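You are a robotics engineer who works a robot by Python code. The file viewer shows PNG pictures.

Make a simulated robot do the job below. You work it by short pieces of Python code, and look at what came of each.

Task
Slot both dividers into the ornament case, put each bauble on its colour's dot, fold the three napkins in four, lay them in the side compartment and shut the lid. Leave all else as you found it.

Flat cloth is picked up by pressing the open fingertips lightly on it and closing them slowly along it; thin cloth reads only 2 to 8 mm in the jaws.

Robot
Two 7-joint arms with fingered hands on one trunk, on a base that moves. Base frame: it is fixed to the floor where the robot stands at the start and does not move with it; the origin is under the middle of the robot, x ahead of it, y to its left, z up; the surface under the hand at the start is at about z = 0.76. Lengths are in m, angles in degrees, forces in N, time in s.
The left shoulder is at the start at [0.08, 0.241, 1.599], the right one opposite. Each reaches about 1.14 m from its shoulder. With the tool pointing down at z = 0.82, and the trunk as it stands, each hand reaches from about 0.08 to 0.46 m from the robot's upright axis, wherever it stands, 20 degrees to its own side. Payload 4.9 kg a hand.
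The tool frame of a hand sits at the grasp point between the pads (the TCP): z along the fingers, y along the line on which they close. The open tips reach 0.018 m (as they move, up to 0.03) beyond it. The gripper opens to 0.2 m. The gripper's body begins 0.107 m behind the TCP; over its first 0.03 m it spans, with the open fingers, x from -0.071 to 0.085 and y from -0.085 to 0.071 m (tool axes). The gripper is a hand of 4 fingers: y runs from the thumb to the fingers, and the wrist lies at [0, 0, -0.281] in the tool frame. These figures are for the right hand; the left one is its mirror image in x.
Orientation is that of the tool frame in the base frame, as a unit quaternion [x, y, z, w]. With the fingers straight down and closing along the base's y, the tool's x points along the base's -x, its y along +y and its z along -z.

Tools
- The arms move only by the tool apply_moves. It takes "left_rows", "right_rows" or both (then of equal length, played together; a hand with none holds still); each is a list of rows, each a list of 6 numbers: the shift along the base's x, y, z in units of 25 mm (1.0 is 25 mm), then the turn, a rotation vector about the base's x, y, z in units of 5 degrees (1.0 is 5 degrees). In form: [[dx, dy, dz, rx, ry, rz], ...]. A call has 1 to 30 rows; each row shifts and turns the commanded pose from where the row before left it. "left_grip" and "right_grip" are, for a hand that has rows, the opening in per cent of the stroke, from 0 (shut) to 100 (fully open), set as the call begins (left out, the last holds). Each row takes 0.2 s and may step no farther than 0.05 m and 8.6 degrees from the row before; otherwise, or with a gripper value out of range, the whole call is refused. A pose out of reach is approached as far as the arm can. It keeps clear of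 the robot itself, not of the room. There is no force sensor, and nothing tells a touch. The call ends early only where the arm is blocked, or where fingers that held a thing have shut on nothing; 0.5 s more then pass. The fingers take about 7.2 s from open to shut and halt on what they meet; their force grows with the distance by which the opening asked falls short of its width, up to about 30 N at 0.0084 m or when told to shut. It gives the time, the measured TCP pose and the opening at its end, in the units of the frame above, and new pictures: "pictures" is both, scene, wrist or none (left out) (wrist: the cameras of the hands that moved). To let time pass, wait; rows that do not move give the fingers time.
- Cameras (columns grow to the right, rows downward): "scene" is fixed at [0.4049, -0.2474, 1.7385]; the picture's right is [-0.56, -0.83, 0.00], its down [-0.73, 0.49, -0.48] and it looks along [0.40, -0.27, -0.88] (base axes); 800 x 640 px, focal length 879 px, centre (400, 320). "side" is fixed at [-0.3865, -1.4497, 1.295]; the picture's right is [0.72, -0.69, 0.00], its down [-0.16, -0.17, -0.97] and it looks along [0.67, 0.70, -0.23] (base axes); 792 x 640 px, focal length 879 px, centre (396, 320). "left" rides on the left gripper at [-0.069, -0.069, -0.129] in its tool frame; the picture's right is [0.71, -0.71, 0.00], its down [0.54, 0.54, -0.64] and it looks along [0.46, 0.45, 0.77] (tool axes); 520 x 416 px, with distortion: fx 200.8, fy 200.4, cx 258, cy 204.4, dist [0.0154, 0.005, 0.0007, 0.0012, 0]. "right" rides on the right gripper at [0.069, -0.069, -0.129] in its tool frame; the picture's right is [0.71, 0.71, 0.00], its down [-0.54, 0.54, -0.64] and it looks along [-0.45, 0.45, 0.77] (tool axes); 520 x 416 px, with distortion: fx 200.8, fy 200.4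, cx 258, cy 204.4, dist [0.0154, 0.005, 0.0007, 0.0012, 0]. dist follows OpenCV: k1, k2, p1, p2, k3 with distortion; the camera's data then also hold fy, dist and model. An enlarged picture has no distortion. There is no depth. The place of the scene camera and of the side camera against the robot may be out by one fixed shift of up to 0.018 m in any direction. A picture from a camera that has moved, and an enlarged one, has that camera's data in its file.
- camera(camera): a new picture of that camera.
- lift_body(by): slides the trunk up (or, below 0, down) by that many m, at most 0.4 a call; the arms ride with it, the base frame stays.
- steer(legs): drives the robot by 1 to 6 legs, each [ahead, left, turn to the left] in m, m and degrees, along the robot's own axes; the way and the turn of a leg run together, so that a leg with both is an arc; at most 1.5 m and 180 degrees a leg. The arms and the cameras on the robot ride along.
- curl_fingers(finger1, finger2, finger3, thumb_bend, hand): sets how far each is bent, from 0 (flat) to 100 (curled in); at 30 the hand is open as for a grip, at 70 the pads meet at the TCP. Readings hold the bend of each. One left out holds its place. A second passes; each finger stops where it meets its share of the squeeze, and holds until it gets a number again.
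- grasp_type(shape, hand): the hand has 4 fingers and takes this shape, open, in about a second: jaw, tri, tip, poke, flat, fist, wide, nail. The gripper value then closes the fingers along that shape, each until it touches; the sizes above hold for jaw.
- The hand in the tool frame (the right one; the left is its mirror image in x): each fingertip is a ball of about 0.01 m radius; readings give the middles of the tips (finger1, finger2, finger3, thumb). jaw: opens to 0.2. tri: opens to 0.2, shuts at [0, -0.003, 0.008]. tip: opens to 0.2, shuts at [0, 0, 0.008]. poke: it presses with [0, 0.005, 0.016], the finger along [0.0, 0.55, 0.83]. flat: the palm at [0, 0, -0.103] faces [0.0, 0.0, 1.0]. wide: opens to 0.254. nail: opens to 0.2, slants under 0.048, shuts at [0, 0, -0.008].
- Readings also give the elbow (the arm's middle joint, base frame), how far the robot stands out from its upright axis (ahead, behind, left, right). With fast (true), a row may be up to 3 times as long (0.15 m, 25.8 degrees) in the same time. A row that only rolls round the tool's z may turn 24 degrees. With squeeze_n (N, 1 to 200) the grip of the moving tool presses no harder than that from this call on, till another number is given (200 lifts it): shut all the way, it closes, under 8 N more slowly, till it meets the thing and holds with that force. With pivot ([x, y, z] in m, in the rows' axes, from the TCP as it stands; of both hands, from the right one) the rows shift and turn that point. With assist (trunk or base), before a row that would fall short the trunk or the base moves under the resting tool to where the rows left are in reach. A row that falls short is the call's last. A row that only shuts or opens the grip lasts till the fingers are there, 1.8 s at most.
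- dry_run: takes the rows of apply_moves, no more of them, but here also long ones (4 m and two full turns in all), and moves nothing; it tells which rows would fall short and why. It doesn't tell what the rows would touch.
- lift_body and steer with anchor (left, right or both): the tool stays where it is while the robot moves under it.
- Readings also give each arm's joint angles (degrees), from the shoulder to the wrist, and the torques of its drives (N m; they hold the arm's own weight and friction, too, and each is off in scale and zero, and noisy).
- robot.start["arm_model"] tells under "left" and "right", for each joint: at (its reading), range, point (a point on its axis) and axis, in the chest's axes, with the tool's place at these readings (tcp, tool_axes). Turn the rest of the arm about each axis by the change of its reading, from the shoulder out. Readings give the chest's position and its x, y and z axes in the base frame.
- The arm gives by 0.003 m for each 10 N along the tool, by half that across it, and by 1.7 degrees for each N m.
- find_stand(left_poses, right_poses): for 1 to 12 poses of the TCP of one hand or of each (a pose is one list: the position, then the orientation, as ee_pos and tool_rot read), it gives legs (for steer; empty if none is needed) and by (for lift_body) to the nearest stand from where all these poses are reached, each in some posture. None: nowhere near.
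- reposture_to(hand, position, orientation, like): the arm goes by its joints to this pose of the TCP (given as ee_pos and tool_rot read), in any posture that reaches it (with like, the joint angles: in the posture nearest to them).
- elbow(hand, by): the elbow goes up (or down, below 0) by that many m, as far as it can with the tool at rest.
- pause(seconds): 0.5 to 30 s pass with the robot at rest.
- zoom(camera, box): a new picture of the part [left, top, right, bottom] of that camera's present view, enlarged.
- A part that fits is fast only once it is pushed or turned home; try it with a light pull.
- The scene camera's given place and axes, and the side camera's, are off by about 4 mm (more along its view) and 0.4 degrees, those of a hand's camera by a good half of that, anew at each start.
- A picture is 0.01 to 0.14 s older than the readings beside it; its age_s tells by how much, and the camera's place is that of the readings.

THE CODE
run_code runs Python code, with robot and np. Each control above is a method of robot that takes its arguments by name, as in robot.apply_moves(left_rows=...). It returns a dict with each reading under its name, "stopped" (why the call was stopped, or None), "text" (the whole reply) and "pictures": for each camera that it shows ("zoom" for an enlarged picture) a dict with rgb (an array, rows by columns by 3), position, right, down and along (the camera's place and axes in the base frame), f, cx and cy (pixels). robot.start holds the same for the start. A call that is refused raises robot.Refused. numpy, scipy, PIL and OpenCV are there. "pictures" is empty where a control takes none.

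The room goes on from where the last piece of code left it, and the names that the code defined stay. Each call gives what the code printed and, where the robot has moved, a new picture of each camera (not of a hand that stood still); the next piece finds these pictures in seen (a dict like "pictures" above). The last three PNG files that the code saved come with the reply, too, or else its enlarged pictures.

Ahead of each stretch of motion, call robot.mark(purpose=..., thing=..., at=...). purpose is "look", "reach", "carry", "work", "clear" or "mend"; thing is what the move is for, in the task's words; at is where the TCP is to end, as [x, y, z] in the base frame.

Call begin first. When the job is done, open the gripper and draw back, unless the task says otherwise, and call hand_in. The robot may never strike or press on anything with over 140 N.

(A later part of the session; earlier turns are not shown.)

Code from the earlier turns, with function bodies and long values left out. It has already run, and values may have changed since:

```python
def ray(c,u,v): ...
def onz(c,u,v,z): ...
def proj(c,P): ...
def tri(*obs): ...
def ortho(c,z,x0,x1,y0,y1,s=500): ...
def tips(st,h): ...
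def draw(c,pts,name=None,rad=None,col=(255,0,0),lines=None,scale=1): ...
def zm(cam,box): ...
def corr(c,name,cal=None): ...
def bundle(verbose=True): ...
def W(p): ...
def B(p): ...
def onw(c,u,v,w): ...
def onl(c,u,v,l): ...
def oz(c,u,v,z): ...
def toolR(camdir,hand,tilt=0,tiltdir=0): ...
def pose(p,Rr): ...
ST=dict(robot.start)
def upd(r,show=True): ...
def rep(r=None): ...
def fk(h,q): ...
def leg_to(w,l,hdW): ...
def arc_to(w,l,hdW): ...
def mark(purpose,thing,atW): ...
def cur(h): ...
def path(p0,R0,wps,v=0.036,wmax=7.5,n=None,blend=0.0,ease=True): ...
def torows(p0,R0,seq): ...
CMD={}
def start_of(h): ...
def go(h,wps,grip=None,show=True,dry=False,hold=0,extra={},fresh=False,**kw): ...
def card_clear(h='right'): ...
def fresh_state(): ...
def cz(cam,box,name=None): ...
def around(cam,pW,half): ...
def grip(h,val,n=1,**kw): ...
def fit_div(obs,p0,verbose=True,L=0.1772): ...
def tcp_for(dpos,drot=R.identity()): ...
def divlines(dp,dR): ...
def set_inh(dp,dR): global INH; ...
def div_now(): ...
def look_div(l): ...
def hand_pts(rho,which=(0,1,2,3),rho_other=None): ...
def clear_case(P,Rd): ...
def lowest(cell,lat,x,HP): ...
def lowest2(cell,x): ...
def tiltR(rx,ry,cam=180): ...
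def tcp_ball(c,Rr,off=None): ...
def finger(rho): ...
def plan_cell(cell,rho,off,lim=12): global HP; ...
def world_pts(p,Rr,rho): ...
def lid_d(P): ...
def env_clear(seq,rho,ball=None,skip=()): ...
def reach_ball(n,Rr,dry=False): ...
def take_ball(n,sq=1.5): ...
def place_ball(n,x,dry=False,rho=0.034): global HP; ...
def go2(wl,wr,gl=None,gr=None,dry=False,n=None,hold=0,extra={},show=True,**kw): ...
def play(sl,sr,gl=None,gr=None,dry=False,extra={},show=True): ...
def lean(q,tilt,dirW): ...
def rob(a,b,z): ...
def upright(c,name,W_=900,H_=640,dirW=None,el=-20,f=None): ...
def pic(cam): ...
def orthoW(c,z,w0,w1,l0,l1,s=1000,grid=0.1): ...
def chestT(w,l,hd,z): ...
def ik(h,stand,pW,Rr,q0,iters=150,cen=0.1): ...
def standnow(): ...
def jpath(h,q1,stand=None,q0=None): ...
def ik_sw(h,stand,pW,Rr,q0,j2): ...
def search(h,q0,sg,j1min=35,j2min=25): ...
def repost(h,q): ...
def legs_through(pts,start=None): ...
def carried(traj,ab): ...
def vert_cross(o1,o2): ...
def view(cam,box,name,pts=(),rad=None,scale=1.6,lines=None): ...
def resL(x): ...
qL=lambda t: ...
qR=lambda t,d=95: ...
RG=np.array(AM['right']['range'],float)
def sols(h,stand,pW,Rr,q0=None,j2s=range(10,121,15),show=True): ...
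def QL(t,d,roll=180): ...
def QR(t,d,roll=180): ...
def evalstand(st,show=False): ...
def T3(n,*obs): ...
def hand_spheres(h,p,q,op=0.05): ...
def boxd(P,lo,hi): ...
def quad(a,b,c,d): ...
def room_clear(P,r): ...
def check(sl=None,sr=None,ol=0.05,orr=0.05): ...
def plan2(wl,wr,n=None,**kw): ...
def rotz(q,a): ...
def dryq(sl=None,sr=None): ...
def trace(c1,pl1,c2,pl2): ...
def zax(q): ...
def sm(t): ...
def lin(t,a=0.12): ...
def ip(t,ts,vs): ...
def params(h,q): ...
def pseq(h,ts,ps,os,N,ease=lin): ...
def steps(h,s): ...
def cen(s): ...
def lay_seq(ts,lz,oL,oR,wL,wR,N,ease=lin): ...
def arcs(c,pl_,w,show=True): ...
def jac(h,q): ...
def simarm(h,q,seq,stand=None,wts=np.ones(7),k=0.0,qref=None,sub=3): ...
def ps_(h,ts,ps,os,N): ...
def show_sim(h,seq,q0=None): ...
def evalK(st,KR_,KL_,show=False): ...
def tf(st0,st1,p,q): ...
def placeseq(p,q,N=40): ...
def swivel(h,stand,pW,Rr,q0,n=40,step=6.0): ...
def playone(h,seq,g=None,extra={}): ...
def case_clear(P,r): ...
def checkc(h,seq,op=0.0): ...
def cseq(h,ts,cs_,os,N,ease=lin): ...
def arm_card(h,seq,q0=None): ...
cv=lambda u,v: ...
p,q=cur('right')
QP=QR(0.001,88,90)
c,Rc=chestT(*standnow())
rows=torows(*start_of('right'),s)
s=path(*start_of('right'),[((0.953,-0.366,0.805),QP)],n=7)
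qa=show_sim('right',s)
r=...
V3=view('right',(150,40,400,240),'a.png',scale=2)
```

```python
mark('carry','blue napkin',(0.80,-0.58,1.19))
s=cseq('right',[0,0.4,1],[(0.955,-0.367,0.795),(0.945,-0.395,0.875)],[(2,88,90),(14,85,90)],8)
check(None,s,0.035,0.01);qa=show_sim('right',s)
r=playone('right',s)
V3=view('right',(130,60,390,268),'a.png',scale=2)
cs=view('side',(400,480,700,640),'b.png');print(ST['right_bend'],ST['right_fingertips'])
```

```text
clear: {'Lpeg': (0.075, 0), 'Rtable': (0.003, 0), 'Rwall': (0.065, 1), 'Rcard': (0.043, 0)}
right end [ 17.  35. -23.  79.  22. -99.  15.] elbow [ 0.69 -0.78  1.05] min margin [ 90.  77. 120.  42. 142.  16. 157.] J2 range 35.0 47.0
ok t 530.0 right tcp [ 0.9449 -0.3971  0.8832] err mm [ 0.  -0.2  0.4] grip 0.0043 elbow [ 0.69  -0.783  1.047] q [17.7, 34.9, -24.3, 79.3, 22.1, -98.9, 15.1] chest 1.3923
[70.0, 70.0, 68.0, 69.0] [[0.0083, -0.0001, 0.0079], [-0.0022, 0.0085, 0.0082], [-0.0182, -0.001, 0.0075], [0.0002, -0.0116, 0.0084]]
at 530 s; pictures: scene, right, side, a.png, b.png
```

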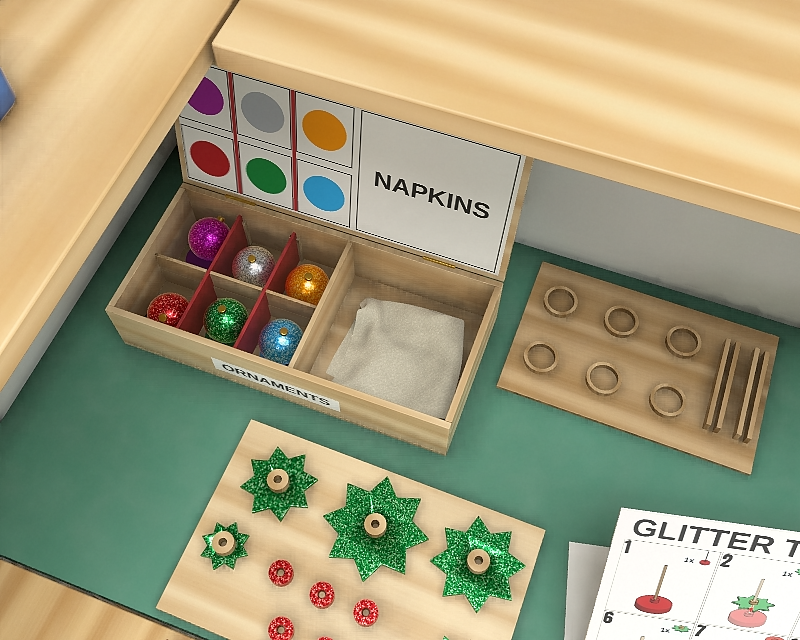

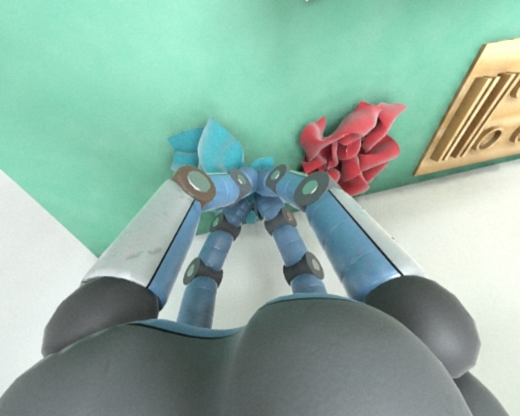

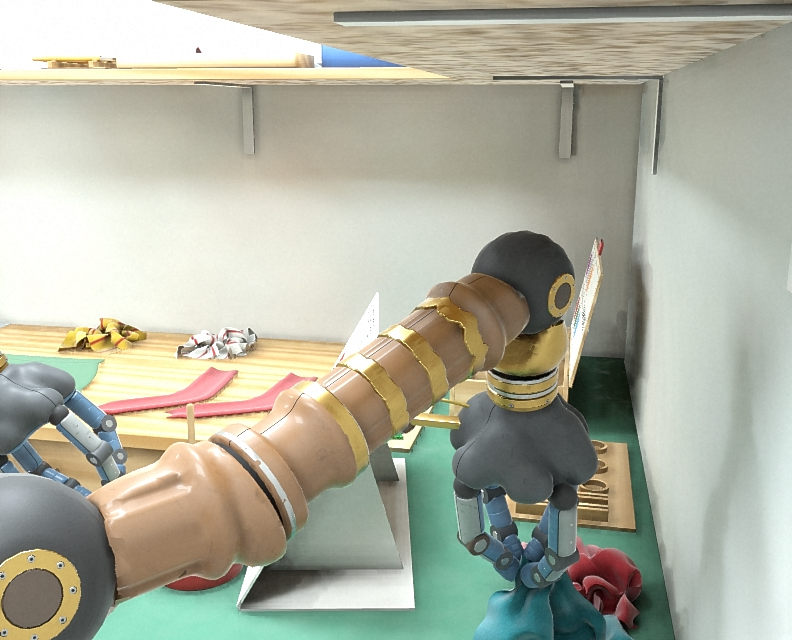

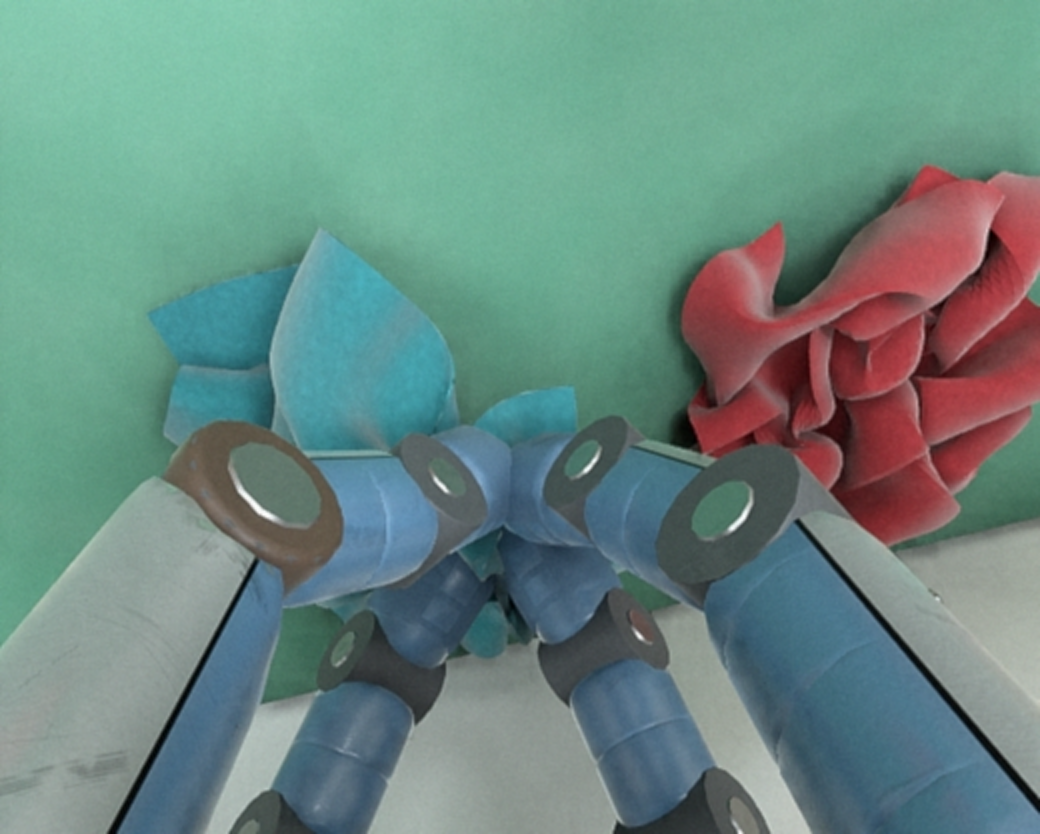

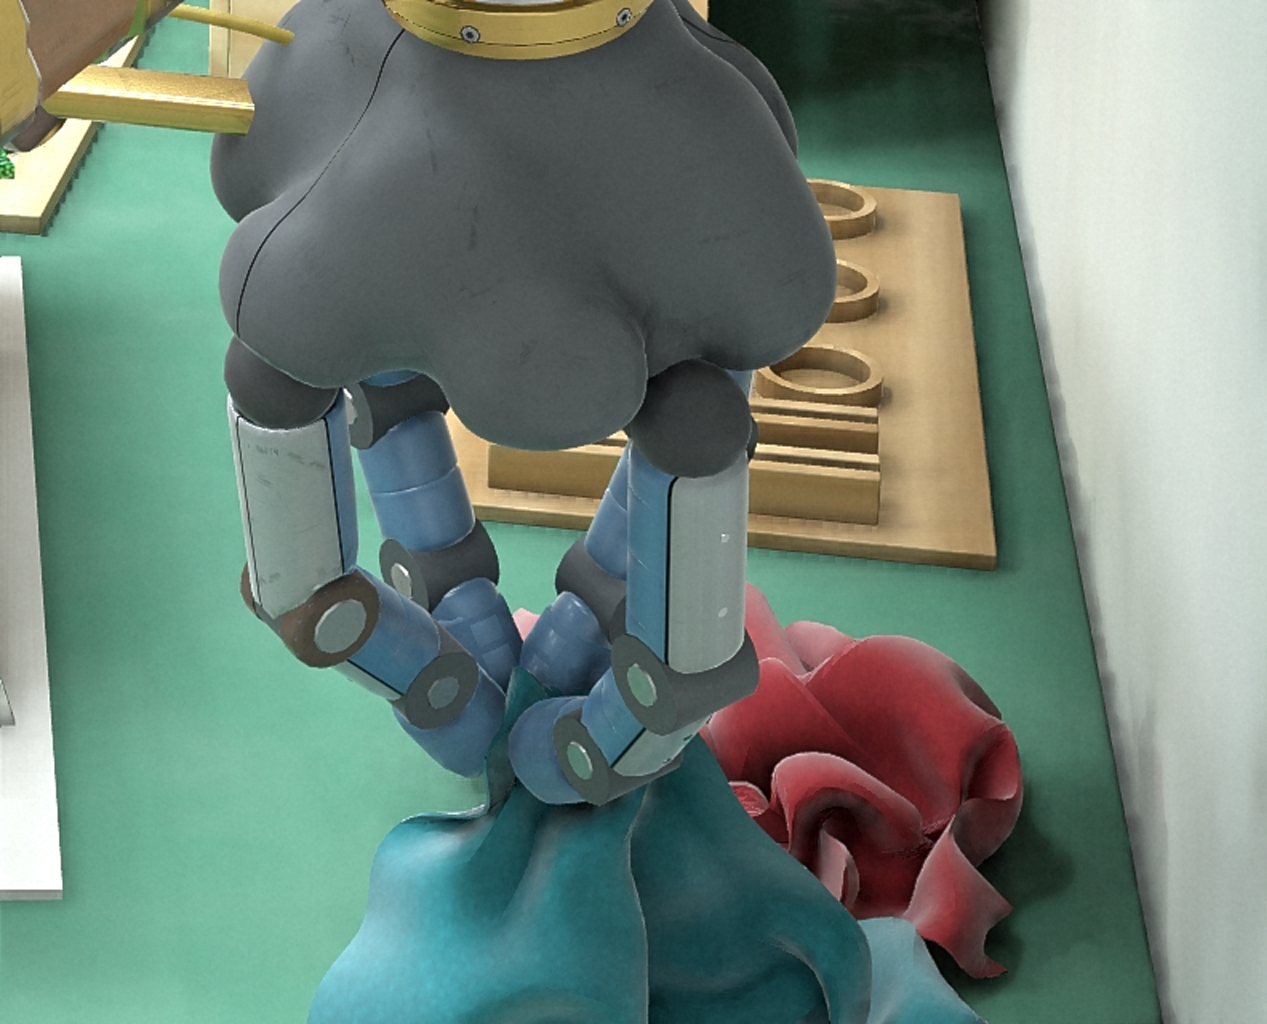

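```python
FS=(0.134,-0.964,44,1.392)
p,q=tf(standnow(),FS,*cur('right'));o=params('right',q);print(p,o)
pl,ql=tf(standnow(),FS,*cur('left'));print(pl,params('left',ql))
for H,oH in [((0.72,-0.60,1.17),(65,70,-45)),((0.72,-0.60,1.17),(60,75,-50)),((0.74,-0.62,1.16),(65,80,-55))]:
    s=pseq('right',[0,0.5,1],[p,(0.79,-0.58,1.05),H],[o,(45,78,20),oH],22)
    Qs,e=simarm('right',ST['right_joint angles'],s,stand=FS);m=np.minimum(Qs-RG[:,0],RG[:,1]-Qs);print(Qs[-1].round(0),e.round(2),m.min(0).round(0))
    check([(pl,ql)]*22,s,0.035,0.01)
    # spread + lay from there
    for rl in (-90,-60):
        s2=pseq('right',[0,0.3,0.5,0.75,1],[s[-1][0],(0.838,-0.627,1.06),(0.841,-0.672,0.94),(0.841,-0.45,0.846),(0.841,-0.65,0.788)],[oH,(50,92,rl),(48,90,rl),(45,90,rl),(45,90,rl)],40)
        Q2,e=simarm('right',Qs[-1],s2,stand=FS);m=np.minimum(Q2-RG[:,0],RG[:,1]-Q2);print('   ',rl,Q2[11].round(0),Q2[29].round(0),Q2[-1].round(0),m.min(0).round(0))
```

```text
[ 0.8707 -0.5632  0.8829] (np.float64(13.891870784851704), np.float64(84.02597977742836), np.float64(89.67601247523199))
[ 0.3742 -0.4397  0.8497] (np.float64(34.86006159735695), np.float64(24.205874981447472), np.float64(180.41658824426455))
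[  1.   9.   2. 139.  26. -87. 165.] [ 0.44 -1.    0.96] [ 89.  75. 123.   8. 135.  15.   7.]
clear: {'Rshelf': (0.004, 21)}
    -90 [   2.   24.   19.  110.   40. -106.  172.] [ -9.  26.  17.  74.  29. -72. 168.] [ -1.  11.  22.  89.  37. -81. 157.] [ 98.  76. 123.   9. 122.   9.   0.]
    -60 [  11.   23.    8.  110.   44. -103.  151.] [  1.  26.   2.  74.  34. -70. 143.] [ 12.  10.   7.  89.  40. -80. 129.] [ 93.  76. 138.   9. 120.  12.   7.]
[  1.  14.   4. 137.  30. -96. 168.] [ 0.47 -0.98  0.97] [ 89.  80. 123.  10. 134.  16.   4.]
clear: {'Rshelf': (-0.004, 19)}
    -90 [   0.   24.   22.  110.   40. -107.  172.] [-10.  27.  19.  74.  29. -73. 168.] [ -2.  11.  24.  89.  37. -82. 157.] [ 97.  77. 121.  11. 123.   8.   0.]
    -60 [  11.   23.    9.  110.   44. -104.  150.] [  1.  26.   3.  74.  34. -70. 142.] [ 11.  10.   8.  89.  39. -80. 129.] [ 94.  76. 137.  11. 120.  11.   4.]
[  5.  11.   7. 134.  42. -91. 164.] [ 0.46 -1.01  0.96] [ 89.  77. 123.  13. 122.  15.   8.]
clear: {'Rshelf': (0.015, 17)}
    -90 [   3.   24.   19.  110.   41. -106.  172.] [ -8.  26.  16.  74.  30. -72. 169.] [ -0.  11.  22.  89.  38. -81. 157.] [ 98.  77. 124.  13. 119.   9.   0.]
    -60 [  12.   23.    7.  110.   44. -103.  151.] [  1.  26.   1.  74.  34. -70. 143.] [ 12.  10.   7.  89.  40. -80. 129.] [ 93.  76. 138.  13. 118.  11.   8.]
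at 530 s; pictures: none, as the robot has not moved
```

```python
legs,traj=legs_through([FS[:3]]);print(legs)
r=upd(robot.steer(legs=legs),False);CMD.clear();rep(r)
p,q=cur('right');o=params('right',q)
sr=pseq('right',[0,0.5,1],[p,(0.795,-0.585,1.04),(0.735,-0.615,1.16)],[o,(45,80,30),(66,78,-35)],22)
pl,ql=cur('left');ol=params('left',ql)
print(steps('right',sr));show_sim('right',sr)
for TL,oL in [((0.50,-0.66,0.92),(80,15,180)),((0.50,-0.64,0.92),(75,5,180)),((0.52,-0.62,0.92),(85,10,180))]:
    sl=pseq('left',[0,1],[pl,TL],[ol,oL],22);print(steps('left',sl));check(sl,sr,0.035,0.01);show_sim('left',sl)
```

```text
[[-0.16393513331480533, -0.04553081246773816, -1.43732866225195]]
t 532.1 base W [ 0.134 -0.963] hd 43.9 chest z 1.3923
left tcp [ 0.3749 -0.4387  0.8499] grip 0.0352 elbow [-0.185 -0.545  1.043] q [100.3, 41.9, -127.3, 130.6, 19.0, -67.7, -21.0]
right tcp [ 0.8713 -0.5615  0.8831] grip 0.0043 elbow [ 0.607 -0.941  1.047] q [17.7, 34.9, -24.3, 79.3, 22.1, -98.9, 15.1]
(np.float64(0.019), np.float64(7.4))
right end [  8.  10.   3. 135.  40. -88. 146.] elbow [ 0.45 -1.01  0.96] min margin [ 89.  76. 123.  12. 124.  16.  26.] J2 range 10.0 34.0
(np.float64(0.014), np.float64(2.4))
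clear: {'Rshelf': (0.005, 21)}
left end [  88.   41. -147.  127.  -64.  -47.   37.] elbow [-0.14 -0.52  1.03] min margin [  0.  82.   0.  13. 100.  47. 135.] J2 range 40.0 42.0
(np.float64(0.013), np.float64(2.3))
clear: {'Rshelf': (0.005, 21)}
left end [ 106.   39. -147.  129.  -28.  -24.   -1.] elbow [-0.19 -0.59  1.02] min margin [  0.  82.   0.  14. 136.  47. 151.] J2 range 39.0 42.0
(np.float64(0.013), np.float64(2.7))
clear: {'Rshelf': (0.005, 21)}
left end [ 106.   36. -147.  121.  -69.  -21.   39.] elbow [-0.17 -0.6   1.01] min margin [  0.  82.   0.  15.  95.  48. 133.] J2 range 35.0 42.0
at 532 s; pictures: scene, right, left, side
```

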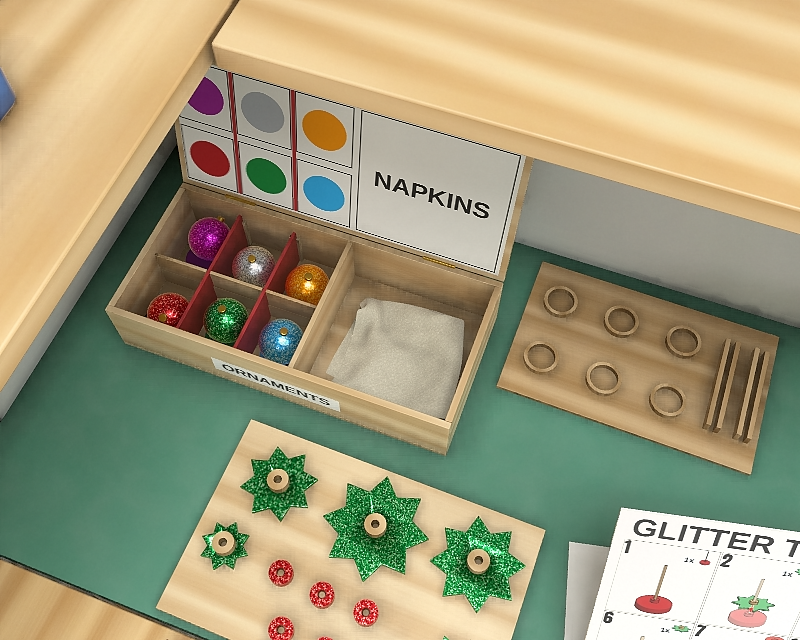

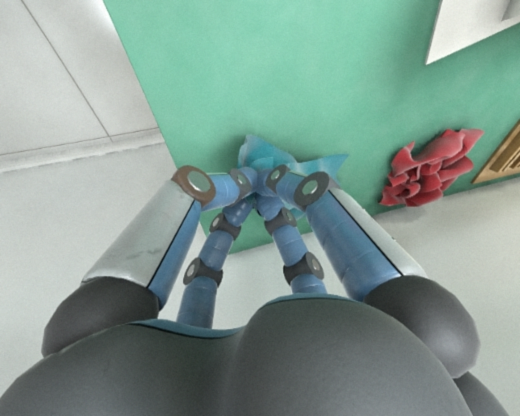

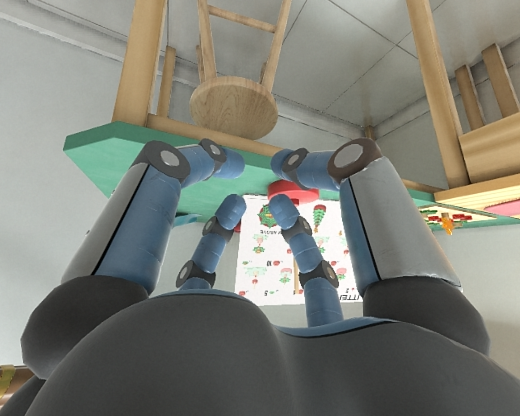

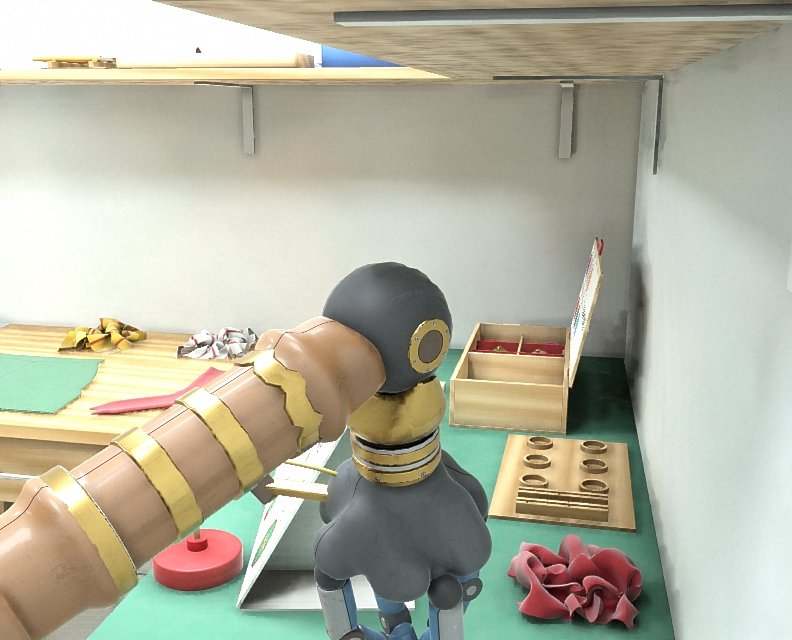

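```python
sr=pseq('right',[0,0.5,1],[p,(0.795,-0.585,1.04),(0.735,-0.615,1.158)],[o,(46,80,30),(69,78,-35)],22)
check(None,sr,0.035,0.01)
r=playone('right',sr)
r=upd(robot.pause(seconds=1.0),False)
VS=view('side',(0,280,450,640),'a.png')
upright(pic('left'),'b.png',dirW=-20,el=0,f=330)
upright(pic('right'),'c.png')
```

```text
clear: {'Rshelf': (0.012, 21)}
ok t 537.7 right tcp [ 0.7351 -0.6164  1.1579] err mm [ 0.1 -1.4 -0.1] grip 0.0043 elbow [ 0.441 -1.024  0.955] q [6.8, 7.7, 4.7, 135.4, 41.6, -84.1, 144.0] chest 1.3923
at 541 s; pictures: scene, right, side, a.png, b.png, c.png
```

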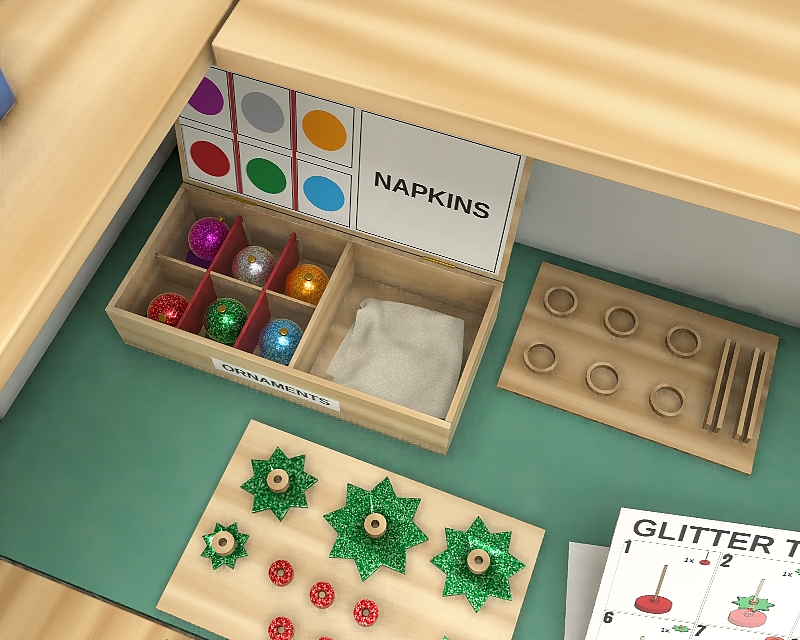

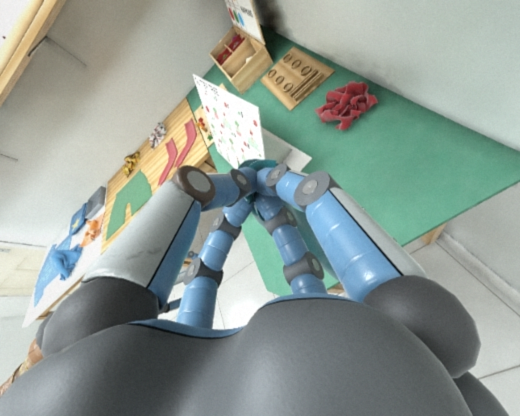

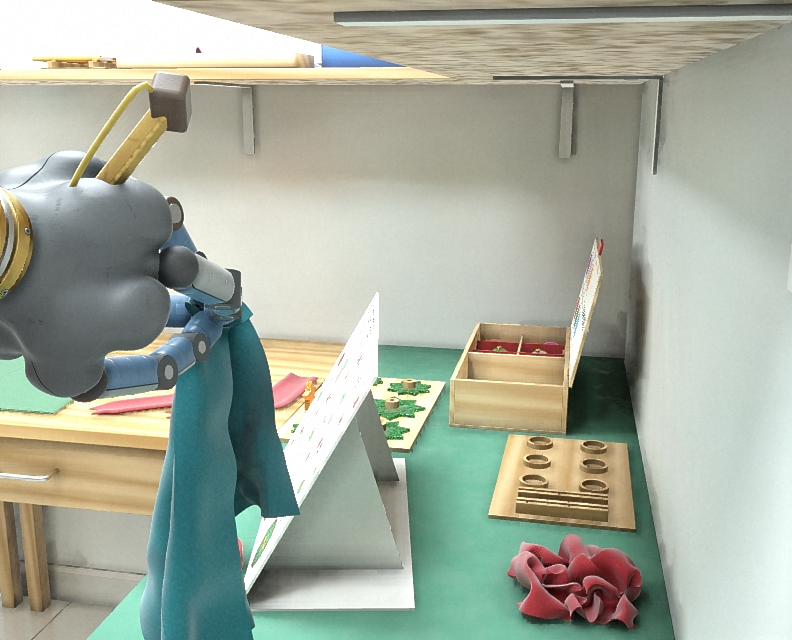

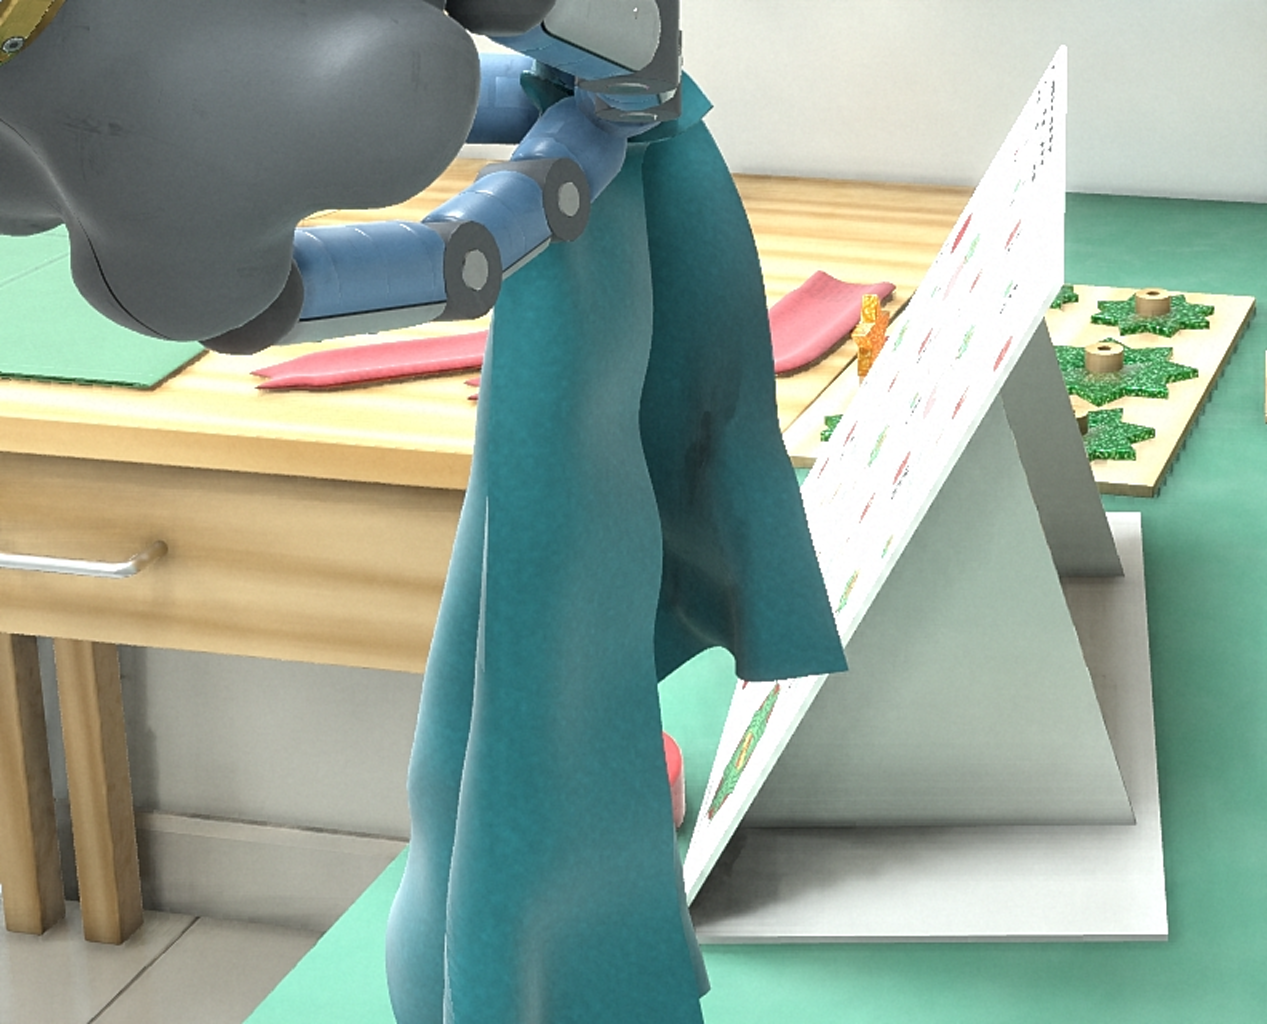

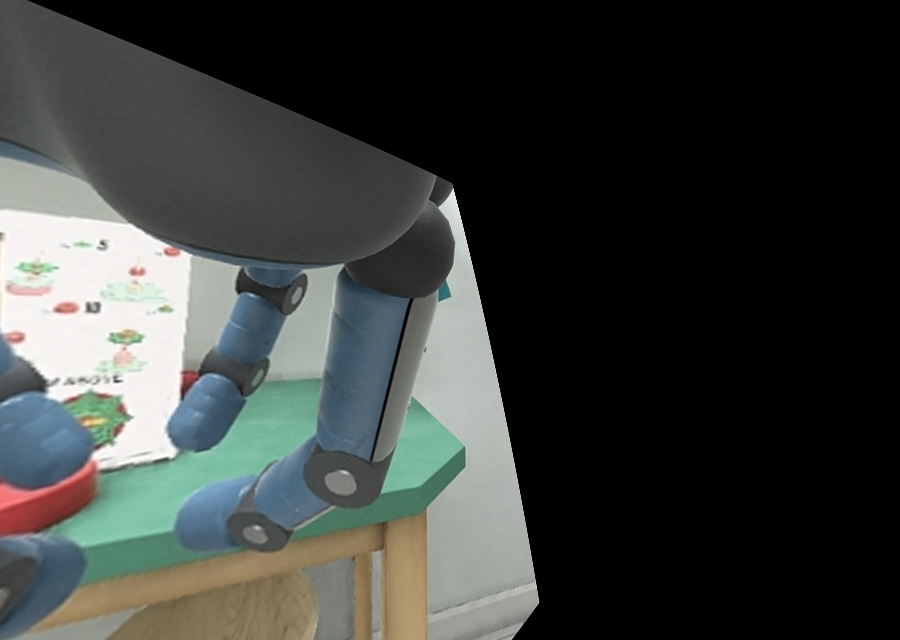

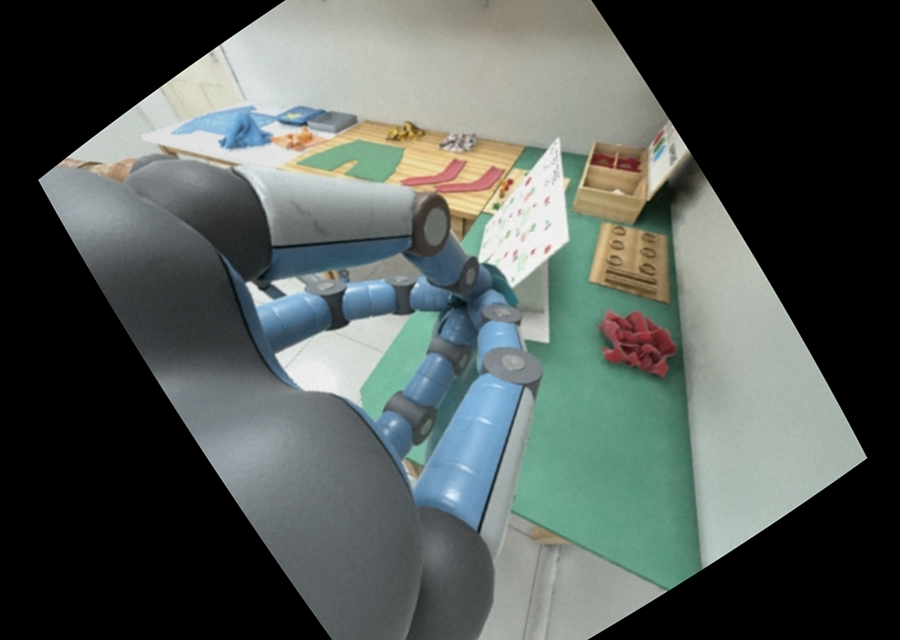

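```python
PG=(0.55,-0.63,0.93);QG=QL(80,10,180)
q1,e,_=ik('left',standnow(),PG,QG,np.array([30,20,-40,120,0,-30,0.]));print(q1.round(0),e)
Sw=swivel('left',standnow(),PG,QG,q1,n=14,step=14)
chain=pseq('left',[0,0.15,0.4,0.55,0.8,1],[PG,(0.68,-0.60,0.92),(0.611,-0.625,1.06),(0.616,-0.672,0.94),(0.616,-0.45,0.846),(0.616,-0.65,0.788)],[(80,10,180),(90,25,180),(50,50,135),(48,50,135),(45,50,135),(45,50,135)],40)
for q,e in Sw:
    d,sk,T,E=jpath('left',q)
    Qs,e2=simarm('left',q,chain);m=np.minimum(Qs-RG[:,0],RG[:,1]-Qs)
    print(q.round(0),e.round(2),round(d,3),round(sk,3),'|',Qs[15].round(0),Qs[-1].round(0),e2.round(2),m.min(0).round(0))
```

```text
[-33. -26.   1. 122.   5. -17. -50.] 0.0003117781343415978
[  79.  -64.  -36.  122.   49.  -77. -156.] [ 0.26 -1.05  1.17] 0.225 0.0 | [  77.  -66.  -66.  130.  -40.  -15. -153.] [ 70. -60. -60.  99. -56. -25. -86.] [ 0.21 -1.06  1.15] [20.  0. 71. 17. 95. 38.  0.]
[  71.  -59.  -38.  122.   52.  -70. -150.] [ 0.2  -1.05  1.14] 0.225 0.0 | [  77.  -66.  -66.  130.  -40.  -15. -153.] [ 70. -60. -60.  99. -56. -25. -86.] [ 0.21 -1.06  1.15] [21.  0. 71. 17. 93. 45.  0.]
[  63.  -54.  -39.  122.   54.  -63. -144.] [ 0.15 -1.05  1.1 ] 0.225 0.0 | [  77.  -66.  -66.  130.  -40.  -15. -153.] [ 70. -60. -60.  99. -56. -25. -86.] [ 0.21 -1.06  1.15] [21.  0. 71. 17. 89. 53.  0.]
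[  54.  -48.  -39.  122.   55.  -55. -138.] [ 0.1  -1.04  1.07] 0.226 0.0 | [  77.  -66.  -66.  130.  -40.  -16. -152.] [ 70. -60. -60.  99. -56. -25. -86.] [ 0.21 -1.06  1.15] [21.  0. 71. 17. 84. 60.  0.]
[  46.  -43.  -38.  122.   55.  -48. -131.] [ 0.05 -1.02  1.04] 0.227 0.0 | [  77.  -66.  -67.  129.  -43.  -17. -148.] [ 70. -60. -60.  99. -57. -25. -86.] [ 0.21 -1.06  1.15] [21.  0. 71. 18. 77. 68.  6.]
[  36.  -39.  -36.  122.   54.  -42. -125.] [ 0.01 -0.99  1.02] 0.231 0.0 | [  76.  -66.  -67.  129.  -46.  -18. -142.] [ 70. -60. -60.  99. -57. -25. -85.] [ 0.21 -1.06  1.15] [21.  0. 71. 18. 79. 68. 15.]
[  27.  -35.  -33.  122.   52.  -36. -118.] [-0.03 -0.96  1.01] 0.237 0.0 | [  75.  -66.  -68.  129.  -48.  -20. -138.] [ 70. -59. -61.  99. -57. -26. -85.] [ 0.21 -1.06  1.15] [21.  0. 71. 18. 99. 68. 19.]
[  18.  -32.  -29.  122.   49.  -31. -111.] [-0.06 -0.93  0.99] 0.245 0.0 | [  74.  -66.  -70.  127.  -53.  -23. -128.] [ 70. -59. -61.  99. -57. -26. -84.] [ 0.21 -1.06  1.15] [ 21.   0.  70.  20. 100.  68.  29.]
[   9.  -30.  -24.  122.   45.  -27. -103.] [-0.08 -0.9   0.98] 0.254 0.0 | [  72.  -66.  -72.  126.  -57.  -28. -118.] [ 69. -59. -61.  99. -57. -26. -84.] [ 0.2  -1.06  1.14] [ 21.   0.  70.  21. 100.  68.  38.]
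[  1. -28. -20. 122.  40. -24. -95.] [-0.09 -0.87  0.98] 0.261 0.0 | [  70.  -66.  -74.  126.  -59.  -33. -111.] [ 69. -58. -61.  99. -57. -27. -83.] [ 0.2  -1.06  1.14] [ 21.   0.  69.  21. 100.  68.  48.]
[ -7. -27. -15. 122.  34. -21. -86.] [-0.1  -0.84  0.98] 0.269 0.0 | [  68.  -66.  -76.  125.  -60.  -37. -105.] [ 69. -58. -62.  99. -57. -27. -83.] [ 0.2  -1.06  1.14] [ 21.   0.  68.  22. 100.  67.  57.]
[-14. -26. -11. 122.  27. -20. -78.] [-0.11 -0.82  0.97] 0.275 0.0 | [  67.  -66.  -78.  124.  -61.  -40. -101.] [ 69. -58. -62.  99. -57. -27. -83.] [ 0.2  -1.06  1.14] [ 21.   0.  67.  23. 100.  67.  66.]
[-21. -26.  -7. 122.  20. -18. -69.] [-0.12 -0.8   0.97] 0.281 0.0 | [ 67. -66. -80. 124. -61. -43. -98.] [ 69. -58. -62.  99. -57. -27. -82.] [ 0.2  -1.06  1.14] [ 22.   0.  66.  23. 100.  67.  71.]
[-27. -26.  -3. 122.  13. -17. -59.] [-0.12 -0.78  0.97] 0.286 0.0 | [ 65. -63. -83. 124. -61. -49. -93.] [ 67. -55. -64.  99. -58. -30. -79.] [ 0.19 -1.05  1.12] [ 22.   3.  64.  23. 100.  65.  73.]
[-33. -26.   1. 122.   5. -17. -50.] [-0.13 -0.76  0.97] 0.29 0.0 | [ 65. -53. -89. 124. -60. -58. -87.] [ 62. -46. -70.  99. -58. -39. -69.] [ 0.15 -1.02  1.07] [ 24.  12.  58.  23. 102.  56.  81.]
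[-39. -26.   5. 122.  -2. -17. -41.] [-0.13 -0.74  0.97] 0.293 0.0 | [ 65. -44. -95. 124. -58. -67. -81.] [ 58. -37. -75.  99. -56. -48. -61.] [ 0.12 -0.98  1.03] [ 25.  21.  52.  23. 105.  47.  89.]
[-45. -26.   8. 122. -10. -17. -31.] [-0.13 -0.72  0.97] 0.296 0.0 | [  67.  -36. -101.  124.  -56.  -74.  -76.] [ 54. -27. -81.  99. -52. -56. -53.] [ 0.09 -0.93  0.99] [ 25.  30.  45.  23. 108.  40.  96.]
[-51. -27.  12. 122. -17. -18. -22.] [-0.14 -0.7   0.97] 0.298 0.0 | [  73.  -25. -114.  124.  -52.  -84.  -69.] [  57.   -6. -104.   99.  -42.  -73.  -36.] [ 0.08 -0.78  0.95] [ 21.  40.  33.  23.  89.  30. 102.]
[-57. -27.  16. 122. -25. -19. -13.] [-0.14 -0.68  0.98] 0.299 0.0 | [ -18.   15.  -38.  124.  -35. -106.  -47.] [-15.   2. -38.  99. -37. -78. -30.] [ 0.08 -0.73  0.95] [ 50.  39. 107.  23.  78.   8. 118.]
[-64. -28.  20. 122. -32. -21.  -4.] [-0.14 -0.66  0.98] 0.298 0.0 | [ -39.   13.  -14.  124.  -39. -102.  -52.] [-39.   2. -14.  99. -38. -77. -31.] [ 0.08 -0.74  0.95] [ 44.  38. 128.  23.  80.  12. 116.]
[-71. -30.  24. 122. -38. -23.   5.] [-0.13 -0.63  0.98] 0.294 0.0 | [-54.  12.   3. 124. -42. -99. -54.] [-55.   2.   3.  99. -38. -77. -31.] [ 0.08 -0.74  0.95] [ 36.  37. 124.  23.  81.  14. 115.]
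[-79. -32.  28. 122. -44. -26.  14.] [-0.13 -0.6   0.99] 0.289 0.0 | [-67.  13.  18. 124. -43. -97. -57.] [-69.   2.  17.  99. -39. -77. -31.] [ 0.08 -0.75  0.95] [ 28.  35. 118.  23.  82.  17. 114.]
[-88. -34.  31. 122. -48. -30.  22.] [-0.12 -0.56  1.  ] 0.279 0.0 | [-79.  14.  31. 124. -45. -95. -59.] [-82.   2.  31.  99. -39. -76. -32.] [ 0.08 -0.75  0.95] [ 20.  33. 104.  23.  83.  19. 112.]
[-96. -37.  35. 122. -52. -35.  30.] [-0.11 -0.53  1.02] 0.266 0.0 | [-90.  17.  45. 124. -47. -92. -62.] [-96.   3.  45.  99. -39. -76. -32.] [ 0.08 -0.75  0.95] [ 11.  29.  91.  23.  85.  22. 110.]
[-105.  -41.   37.  122.  -54.  -41.   37.] [-0.08 -0.48  1.03] 0.251 0.0 | [-99.  20.  55. 124. -49. -89. -65.] [-107.    3.   57.   99.  -40.  -75.  -33.] [ 0.08 -0.76  0.95] [  0.  25.  80.  23.  87.  25. 107.]
at 541 s; pictures: none, as the robot has not moved
```

```python
cl=pic('left');UL=upright(cl,'b.png',dirW=-20,el=0,f=330)
VL=view('left',(0,180,130,330),'a.png',scale=2)
T3('far corner?',(VS,846,668),(UL,451,297))
for l in (-0.62,-0.58,-0.55): print(onl(VS,846,668,l),onl(VS,708,992,l),onl(VS,712,105,l))
```

```text
far corner? [ 0.8101 -0.6827  0.9901] [55.2 55.2] d from L 0.518 R 0.195
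[ 0.8044 -0.62    1.0198] [ 0.7659 -0.62    0.927 ] [ 0.7754 -0.62    1.1579]
[ 0.7915 -0.58    0.9995] [ 0.75   -0.58    0.8996] [ 0.7603 -0.58    1.1481]
[ 0.7818 -0.55    0.9843] [ 0.7381 -0.55    0.8791] [ 0.7489 -0.55    1.1408]
at 541 s; pictures: b.png, a.png
```

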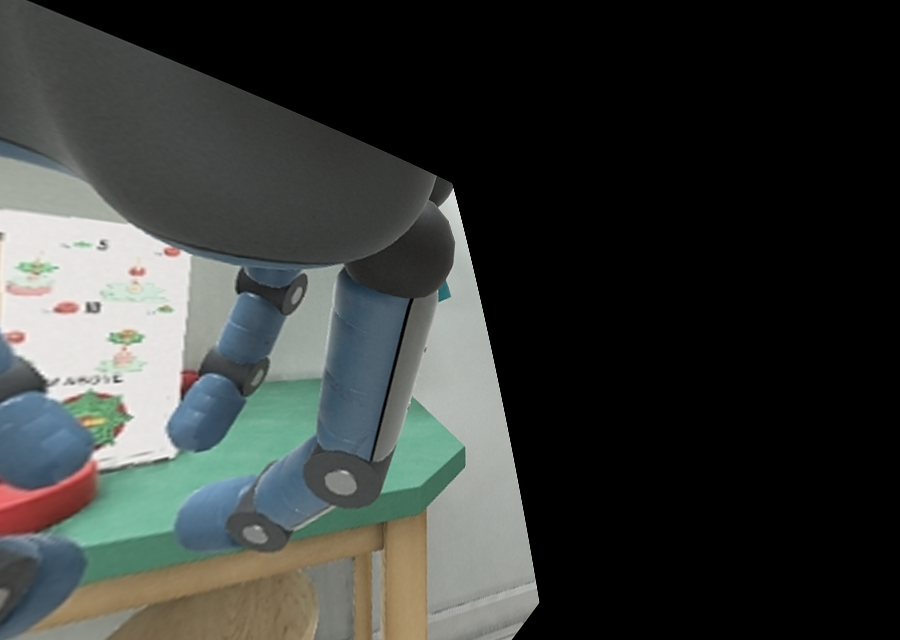

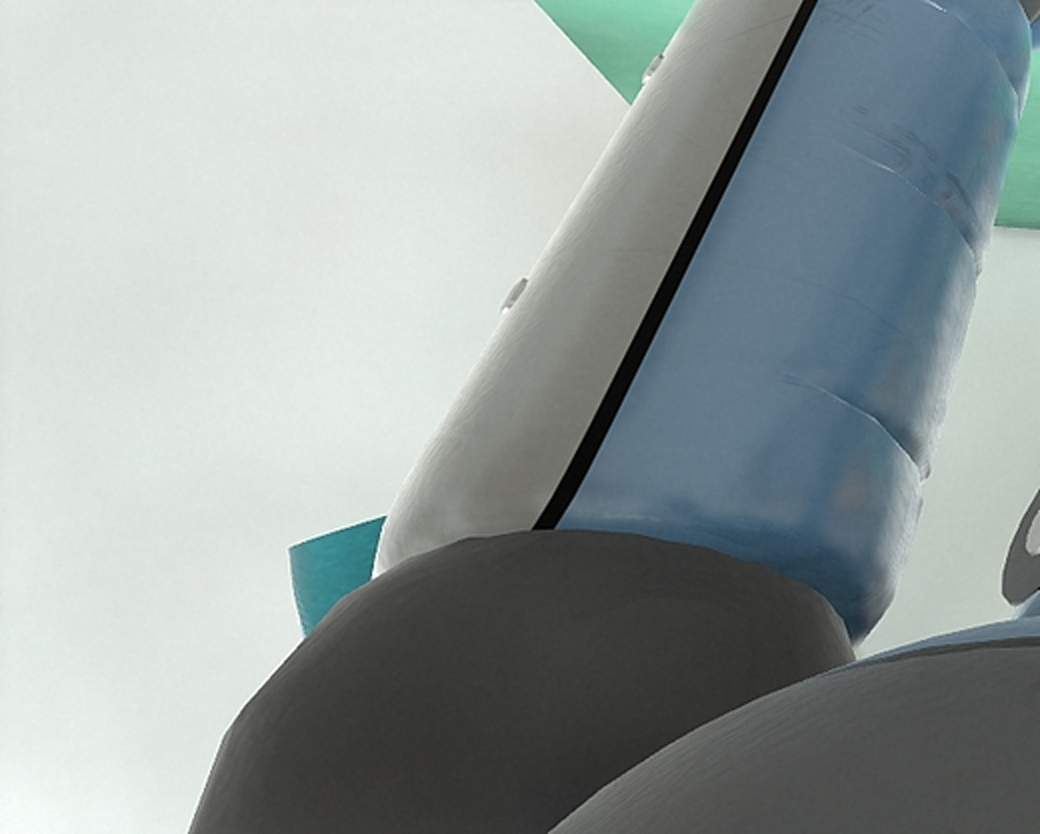

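```python
pl,ql=cur('left');ol=params('left',ql)
for TL,oL in [((0.55,-0.64,0.95),(86,20,180)),((0.56,-0.66,0.95),(85,28,180))]:
    sl=pseq('left',[0,1],[pl,TL],[ol,oL],12);print(steps('left',sl));check(sl,None,0.05,0.01);show_sim('left',sl)
    print(robot.dry_run(left_rows=torows(pl,ql,sl))['text'][:400])
    q1,e,_=ik('left',standnow(),TL,QL(*oL),np.array([90,30,-140,120,-50,-40,30.]));print(q1.round(0),e)
    for q,e in swivel('left',standnow(),TL,QL(*oL),q1,n=10,step=14):
        d,sk,T,E=jpath('left',q)
        chain=pseq('left',[0,0.15,0.4,0.55,0.8,1],[TL,(0.68,-0.60,0.92),(0.611,-0.625,1.06),(0.616,-0.672,0.94),(0.616,-0.45,0.846),(0.616,-0.65,0.788)],[oL,(90,25,180),(50,50,135),(48,50,135),(45,50,135),(45,50,135)],40)
        Qs,e2=simarm('left',q,chain);m=np.minimum(Qs-RG[:,0],RG[:,1]-Qs)
        print(q.round(0),e.round(2),round(d,3),round(sk,3),'|',Qs[15].round(0),Qs[-1].round(0),e2.round(2),m.min(0).round(0))
```

```text
(np.float64(0.027), np.float64(4.9))
clear: {'Rshelf': (0.012, 11)}
left end [  93.   31. -147.  122.  -68.  -43.   36.] elbow [-0.11 -0.58  0.99] min margin [  0.  82.   0.  14.  96.  48. 136.] J2 range 31.0 42.0
every row is in reach
left fingertips at the last pose, as now bent (base frame): [[-0.215, -0.837, 0.93], [-0.213, -0.839, 0.969], [-0.19, -0.806, 0.969], [-0.192, -0.805, 0.93]]
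[  54.   45. -142.  121.  -62.  -69.   50.] 0.0002996033173365267
[  73.   36. -146.  121.  -66.  -54.   42.] [-0.06 -0.52  1.01] 0.055 0.002 | [  75.  -24. -116.  124.  -51.  -85.  -68.] [  60.   -5. -108.   99.  -41.  -74.  -35.] [ 0.08 -0.78  0.95] [ 20.  41.   1.  23.  89.  29. 103.]
[  64.   40. -143.  121.  -64.  -61.   46.] [-0.03 -0.48  1.03] 0.055 0.004 | [   7.   28.  -70.  124.  -23. -114.  -31.] [ 23.  10. -84.  99. -32. -83. -22.] [ 0.09 -0.68  0.95] [ 44.  75.   4.  23.  94.   0. 122.]
[  54.   45. -142.  121.  -62.  -69.   50.] [ 0.01 -0.44  1.05] 0.052 0.007 | [  12.   37.  -80.  124.  -14. -115.  -21.] [ 23.  22. -95.  99. -22. -89. -11.] [ 0.13 -0.6   0.98] [ 53.  79.   6.  23. 100.   0. 117.]
[  46.   50. -141.  121.  -59.  -77.   55.] [ 0.05 -0.41  1.08] 0.049 0.012 | [  13.   47.  -87.  124.   -4. -115.  -10.] [  19.   33. -102.   99.  -13.  -92.    1.] [ 0.17 -0.54  1.01] [ 62.  74.   6.  23. 104.   0. 112.]
[  37.   55. -142.  121.  -55.  -84.   60.] [ 0.1  -0.39  1.11] 0.047 0.019 | [  13.   56.  -93.  124.    6. -115.    2.] [  15.   43. -108.   99.   -4.  -94.   11.] [ 0.21 -0.5   1.05] [ 70.  68.   6.  23. 109.   0. 107.]
[  29.   61. -143.  121.  -51.  -92.   65.] [ 0.16 -0.38  1.14] 0.045 0.027 | [  12.   65.  -98.  124.   15. -115.   12.] [  11.   50. -113.   99.    4.  -94.   20.] [ 0.25 -0.48  1.09] [ 77.  59.   4.  23. 113.   0. 101.]
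[  22.   66. -145.  121.  -46.  -98.   71.] [ 0.21 -0.38  1.18] 0.05 0.036 | [  11.   73. -102.  124.   23. -113.   22.] [   7.   57. -118.   99.   10.  -93.   28.] [ 0.28 -0.47  1.13] [ 81.  51.   2.  23. 118.   1.  95.]
(np.float64(0.029), np.float64(4.8))
clear: {'Rshelf': (0.012, 11)}
left end [  81.   26. -147.  119.  -69.  -59.   35.] elbow [-0.05 -0.58  0.97] min margin [  0.  83.   0.  13.  95.  48. 137.] J2 range 26.0 41.0
every row is in reach
left fingertips at the last pose, as now bent (base frame): [[-0.224, -0.858, 0.93], [-0.221, -0.859, 0.969], [-0.203, -0.824, 0.969], [-0.205, -0.823, 0.93]]
[  47.   39. -137.  119.  -60.  -81.   46.] 0.00030755102560802306
[  66.   30. -144.  119.  -66.  -67.   39.] [-0.02 -0.54  0.99] 0.058 0.007 | [  10.   33.  -76.  124.  -18. -115.  -26.] [ 24.  16. -91.  99. -27. -86. -16.] [ 0.11 -0.63  0.96] [ 41.  66.   4.  23.  91.   0. 125.]
[  56.   34. -140.  119.  -63.  -74.   42.] [ 0.01 -0.51  1.  ] 0.058 0.008 | [  10.   33.  -76.  124.  -18. -115.  -25.] [ 24.  17. -92.  99. -26. -87. -15.] [ 0.11 -0.63  0.96] [ 51.  83.   8.  23.  97.   0. 121.]
[  47.   39. -137.  119.  -60.  -81.   46.] [ 0.05 -0.47  1.03] 0.057 0.011 | [  13.   42.  -84.  124.   -8. -115.  -15.] [  21.   28. -100.   99.  -17.  -91.   -4.] [ 0.15 -0.56  1.  ] [ 61.  82.  10.  23. 102.   0. 116.]
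[  38.   44. -136.  119.  -56.  -88.   51.] [ 0.09 -0.45  1.05] 0.054 0.015 | [  13.   52.  -90.  124.    1. -115.   -4.] [  17.   38. -106.   99.   -8.  -93.    6.] [ 0.19 -0.52  1.03] [ 69.  72.  11.  23. 107.   0. 110.]
[  30.   50. -136.  119.  -51.  -95.   56.] [ 0.14 -0.43  1.08] 0.052 0.022 | [  13.   60.  -95.  124.   10. -115.    7.] [  13.   47. -111.   99.    0.  -94.   16.] [ 0.23 -0.49  1.07] [ 75.  64.  11.  23. 112.   0. 105.]
[  23.   56. -137.  119.  -46. -101.   62.] [ 0.19 -0.42  1.12] 0.051 0.03 | [  12.   68. -100.  124.   19. -115.   16.] [   9.   53. -115.   99.    7.  -94.   23.] [ 0.26 -0.48  1.11] [ 79.  56.  10.  23. 118.   0. 100.]
[  16.   61. -139.  119.  -40. -107.   68.] [ 0.24 -0.42  1.15] 0.055 0.038 | [  10.   77. -104.  124.   26. -112.   25.] [   5.   59. -119.   99.   13.  -92.   31.] [ 0.3  -0.47  1.15] [ 83.  47.   8.  23. 124.   3.  94.]
[   9.   66. -141.  119.  -33. -112.   75.] [ 0.28 -0.43  1.18] 0.065 0.048 | [   7.   85. -109.  124.   33. -107.   34.] [   1.   66. -124.   99.   19.  -90.   38.] [ 0.33 -0.48  1.19] [ 88.  39.   6.  23. 130.   3.  88.]
at 541 s; pictures: scene, side
```

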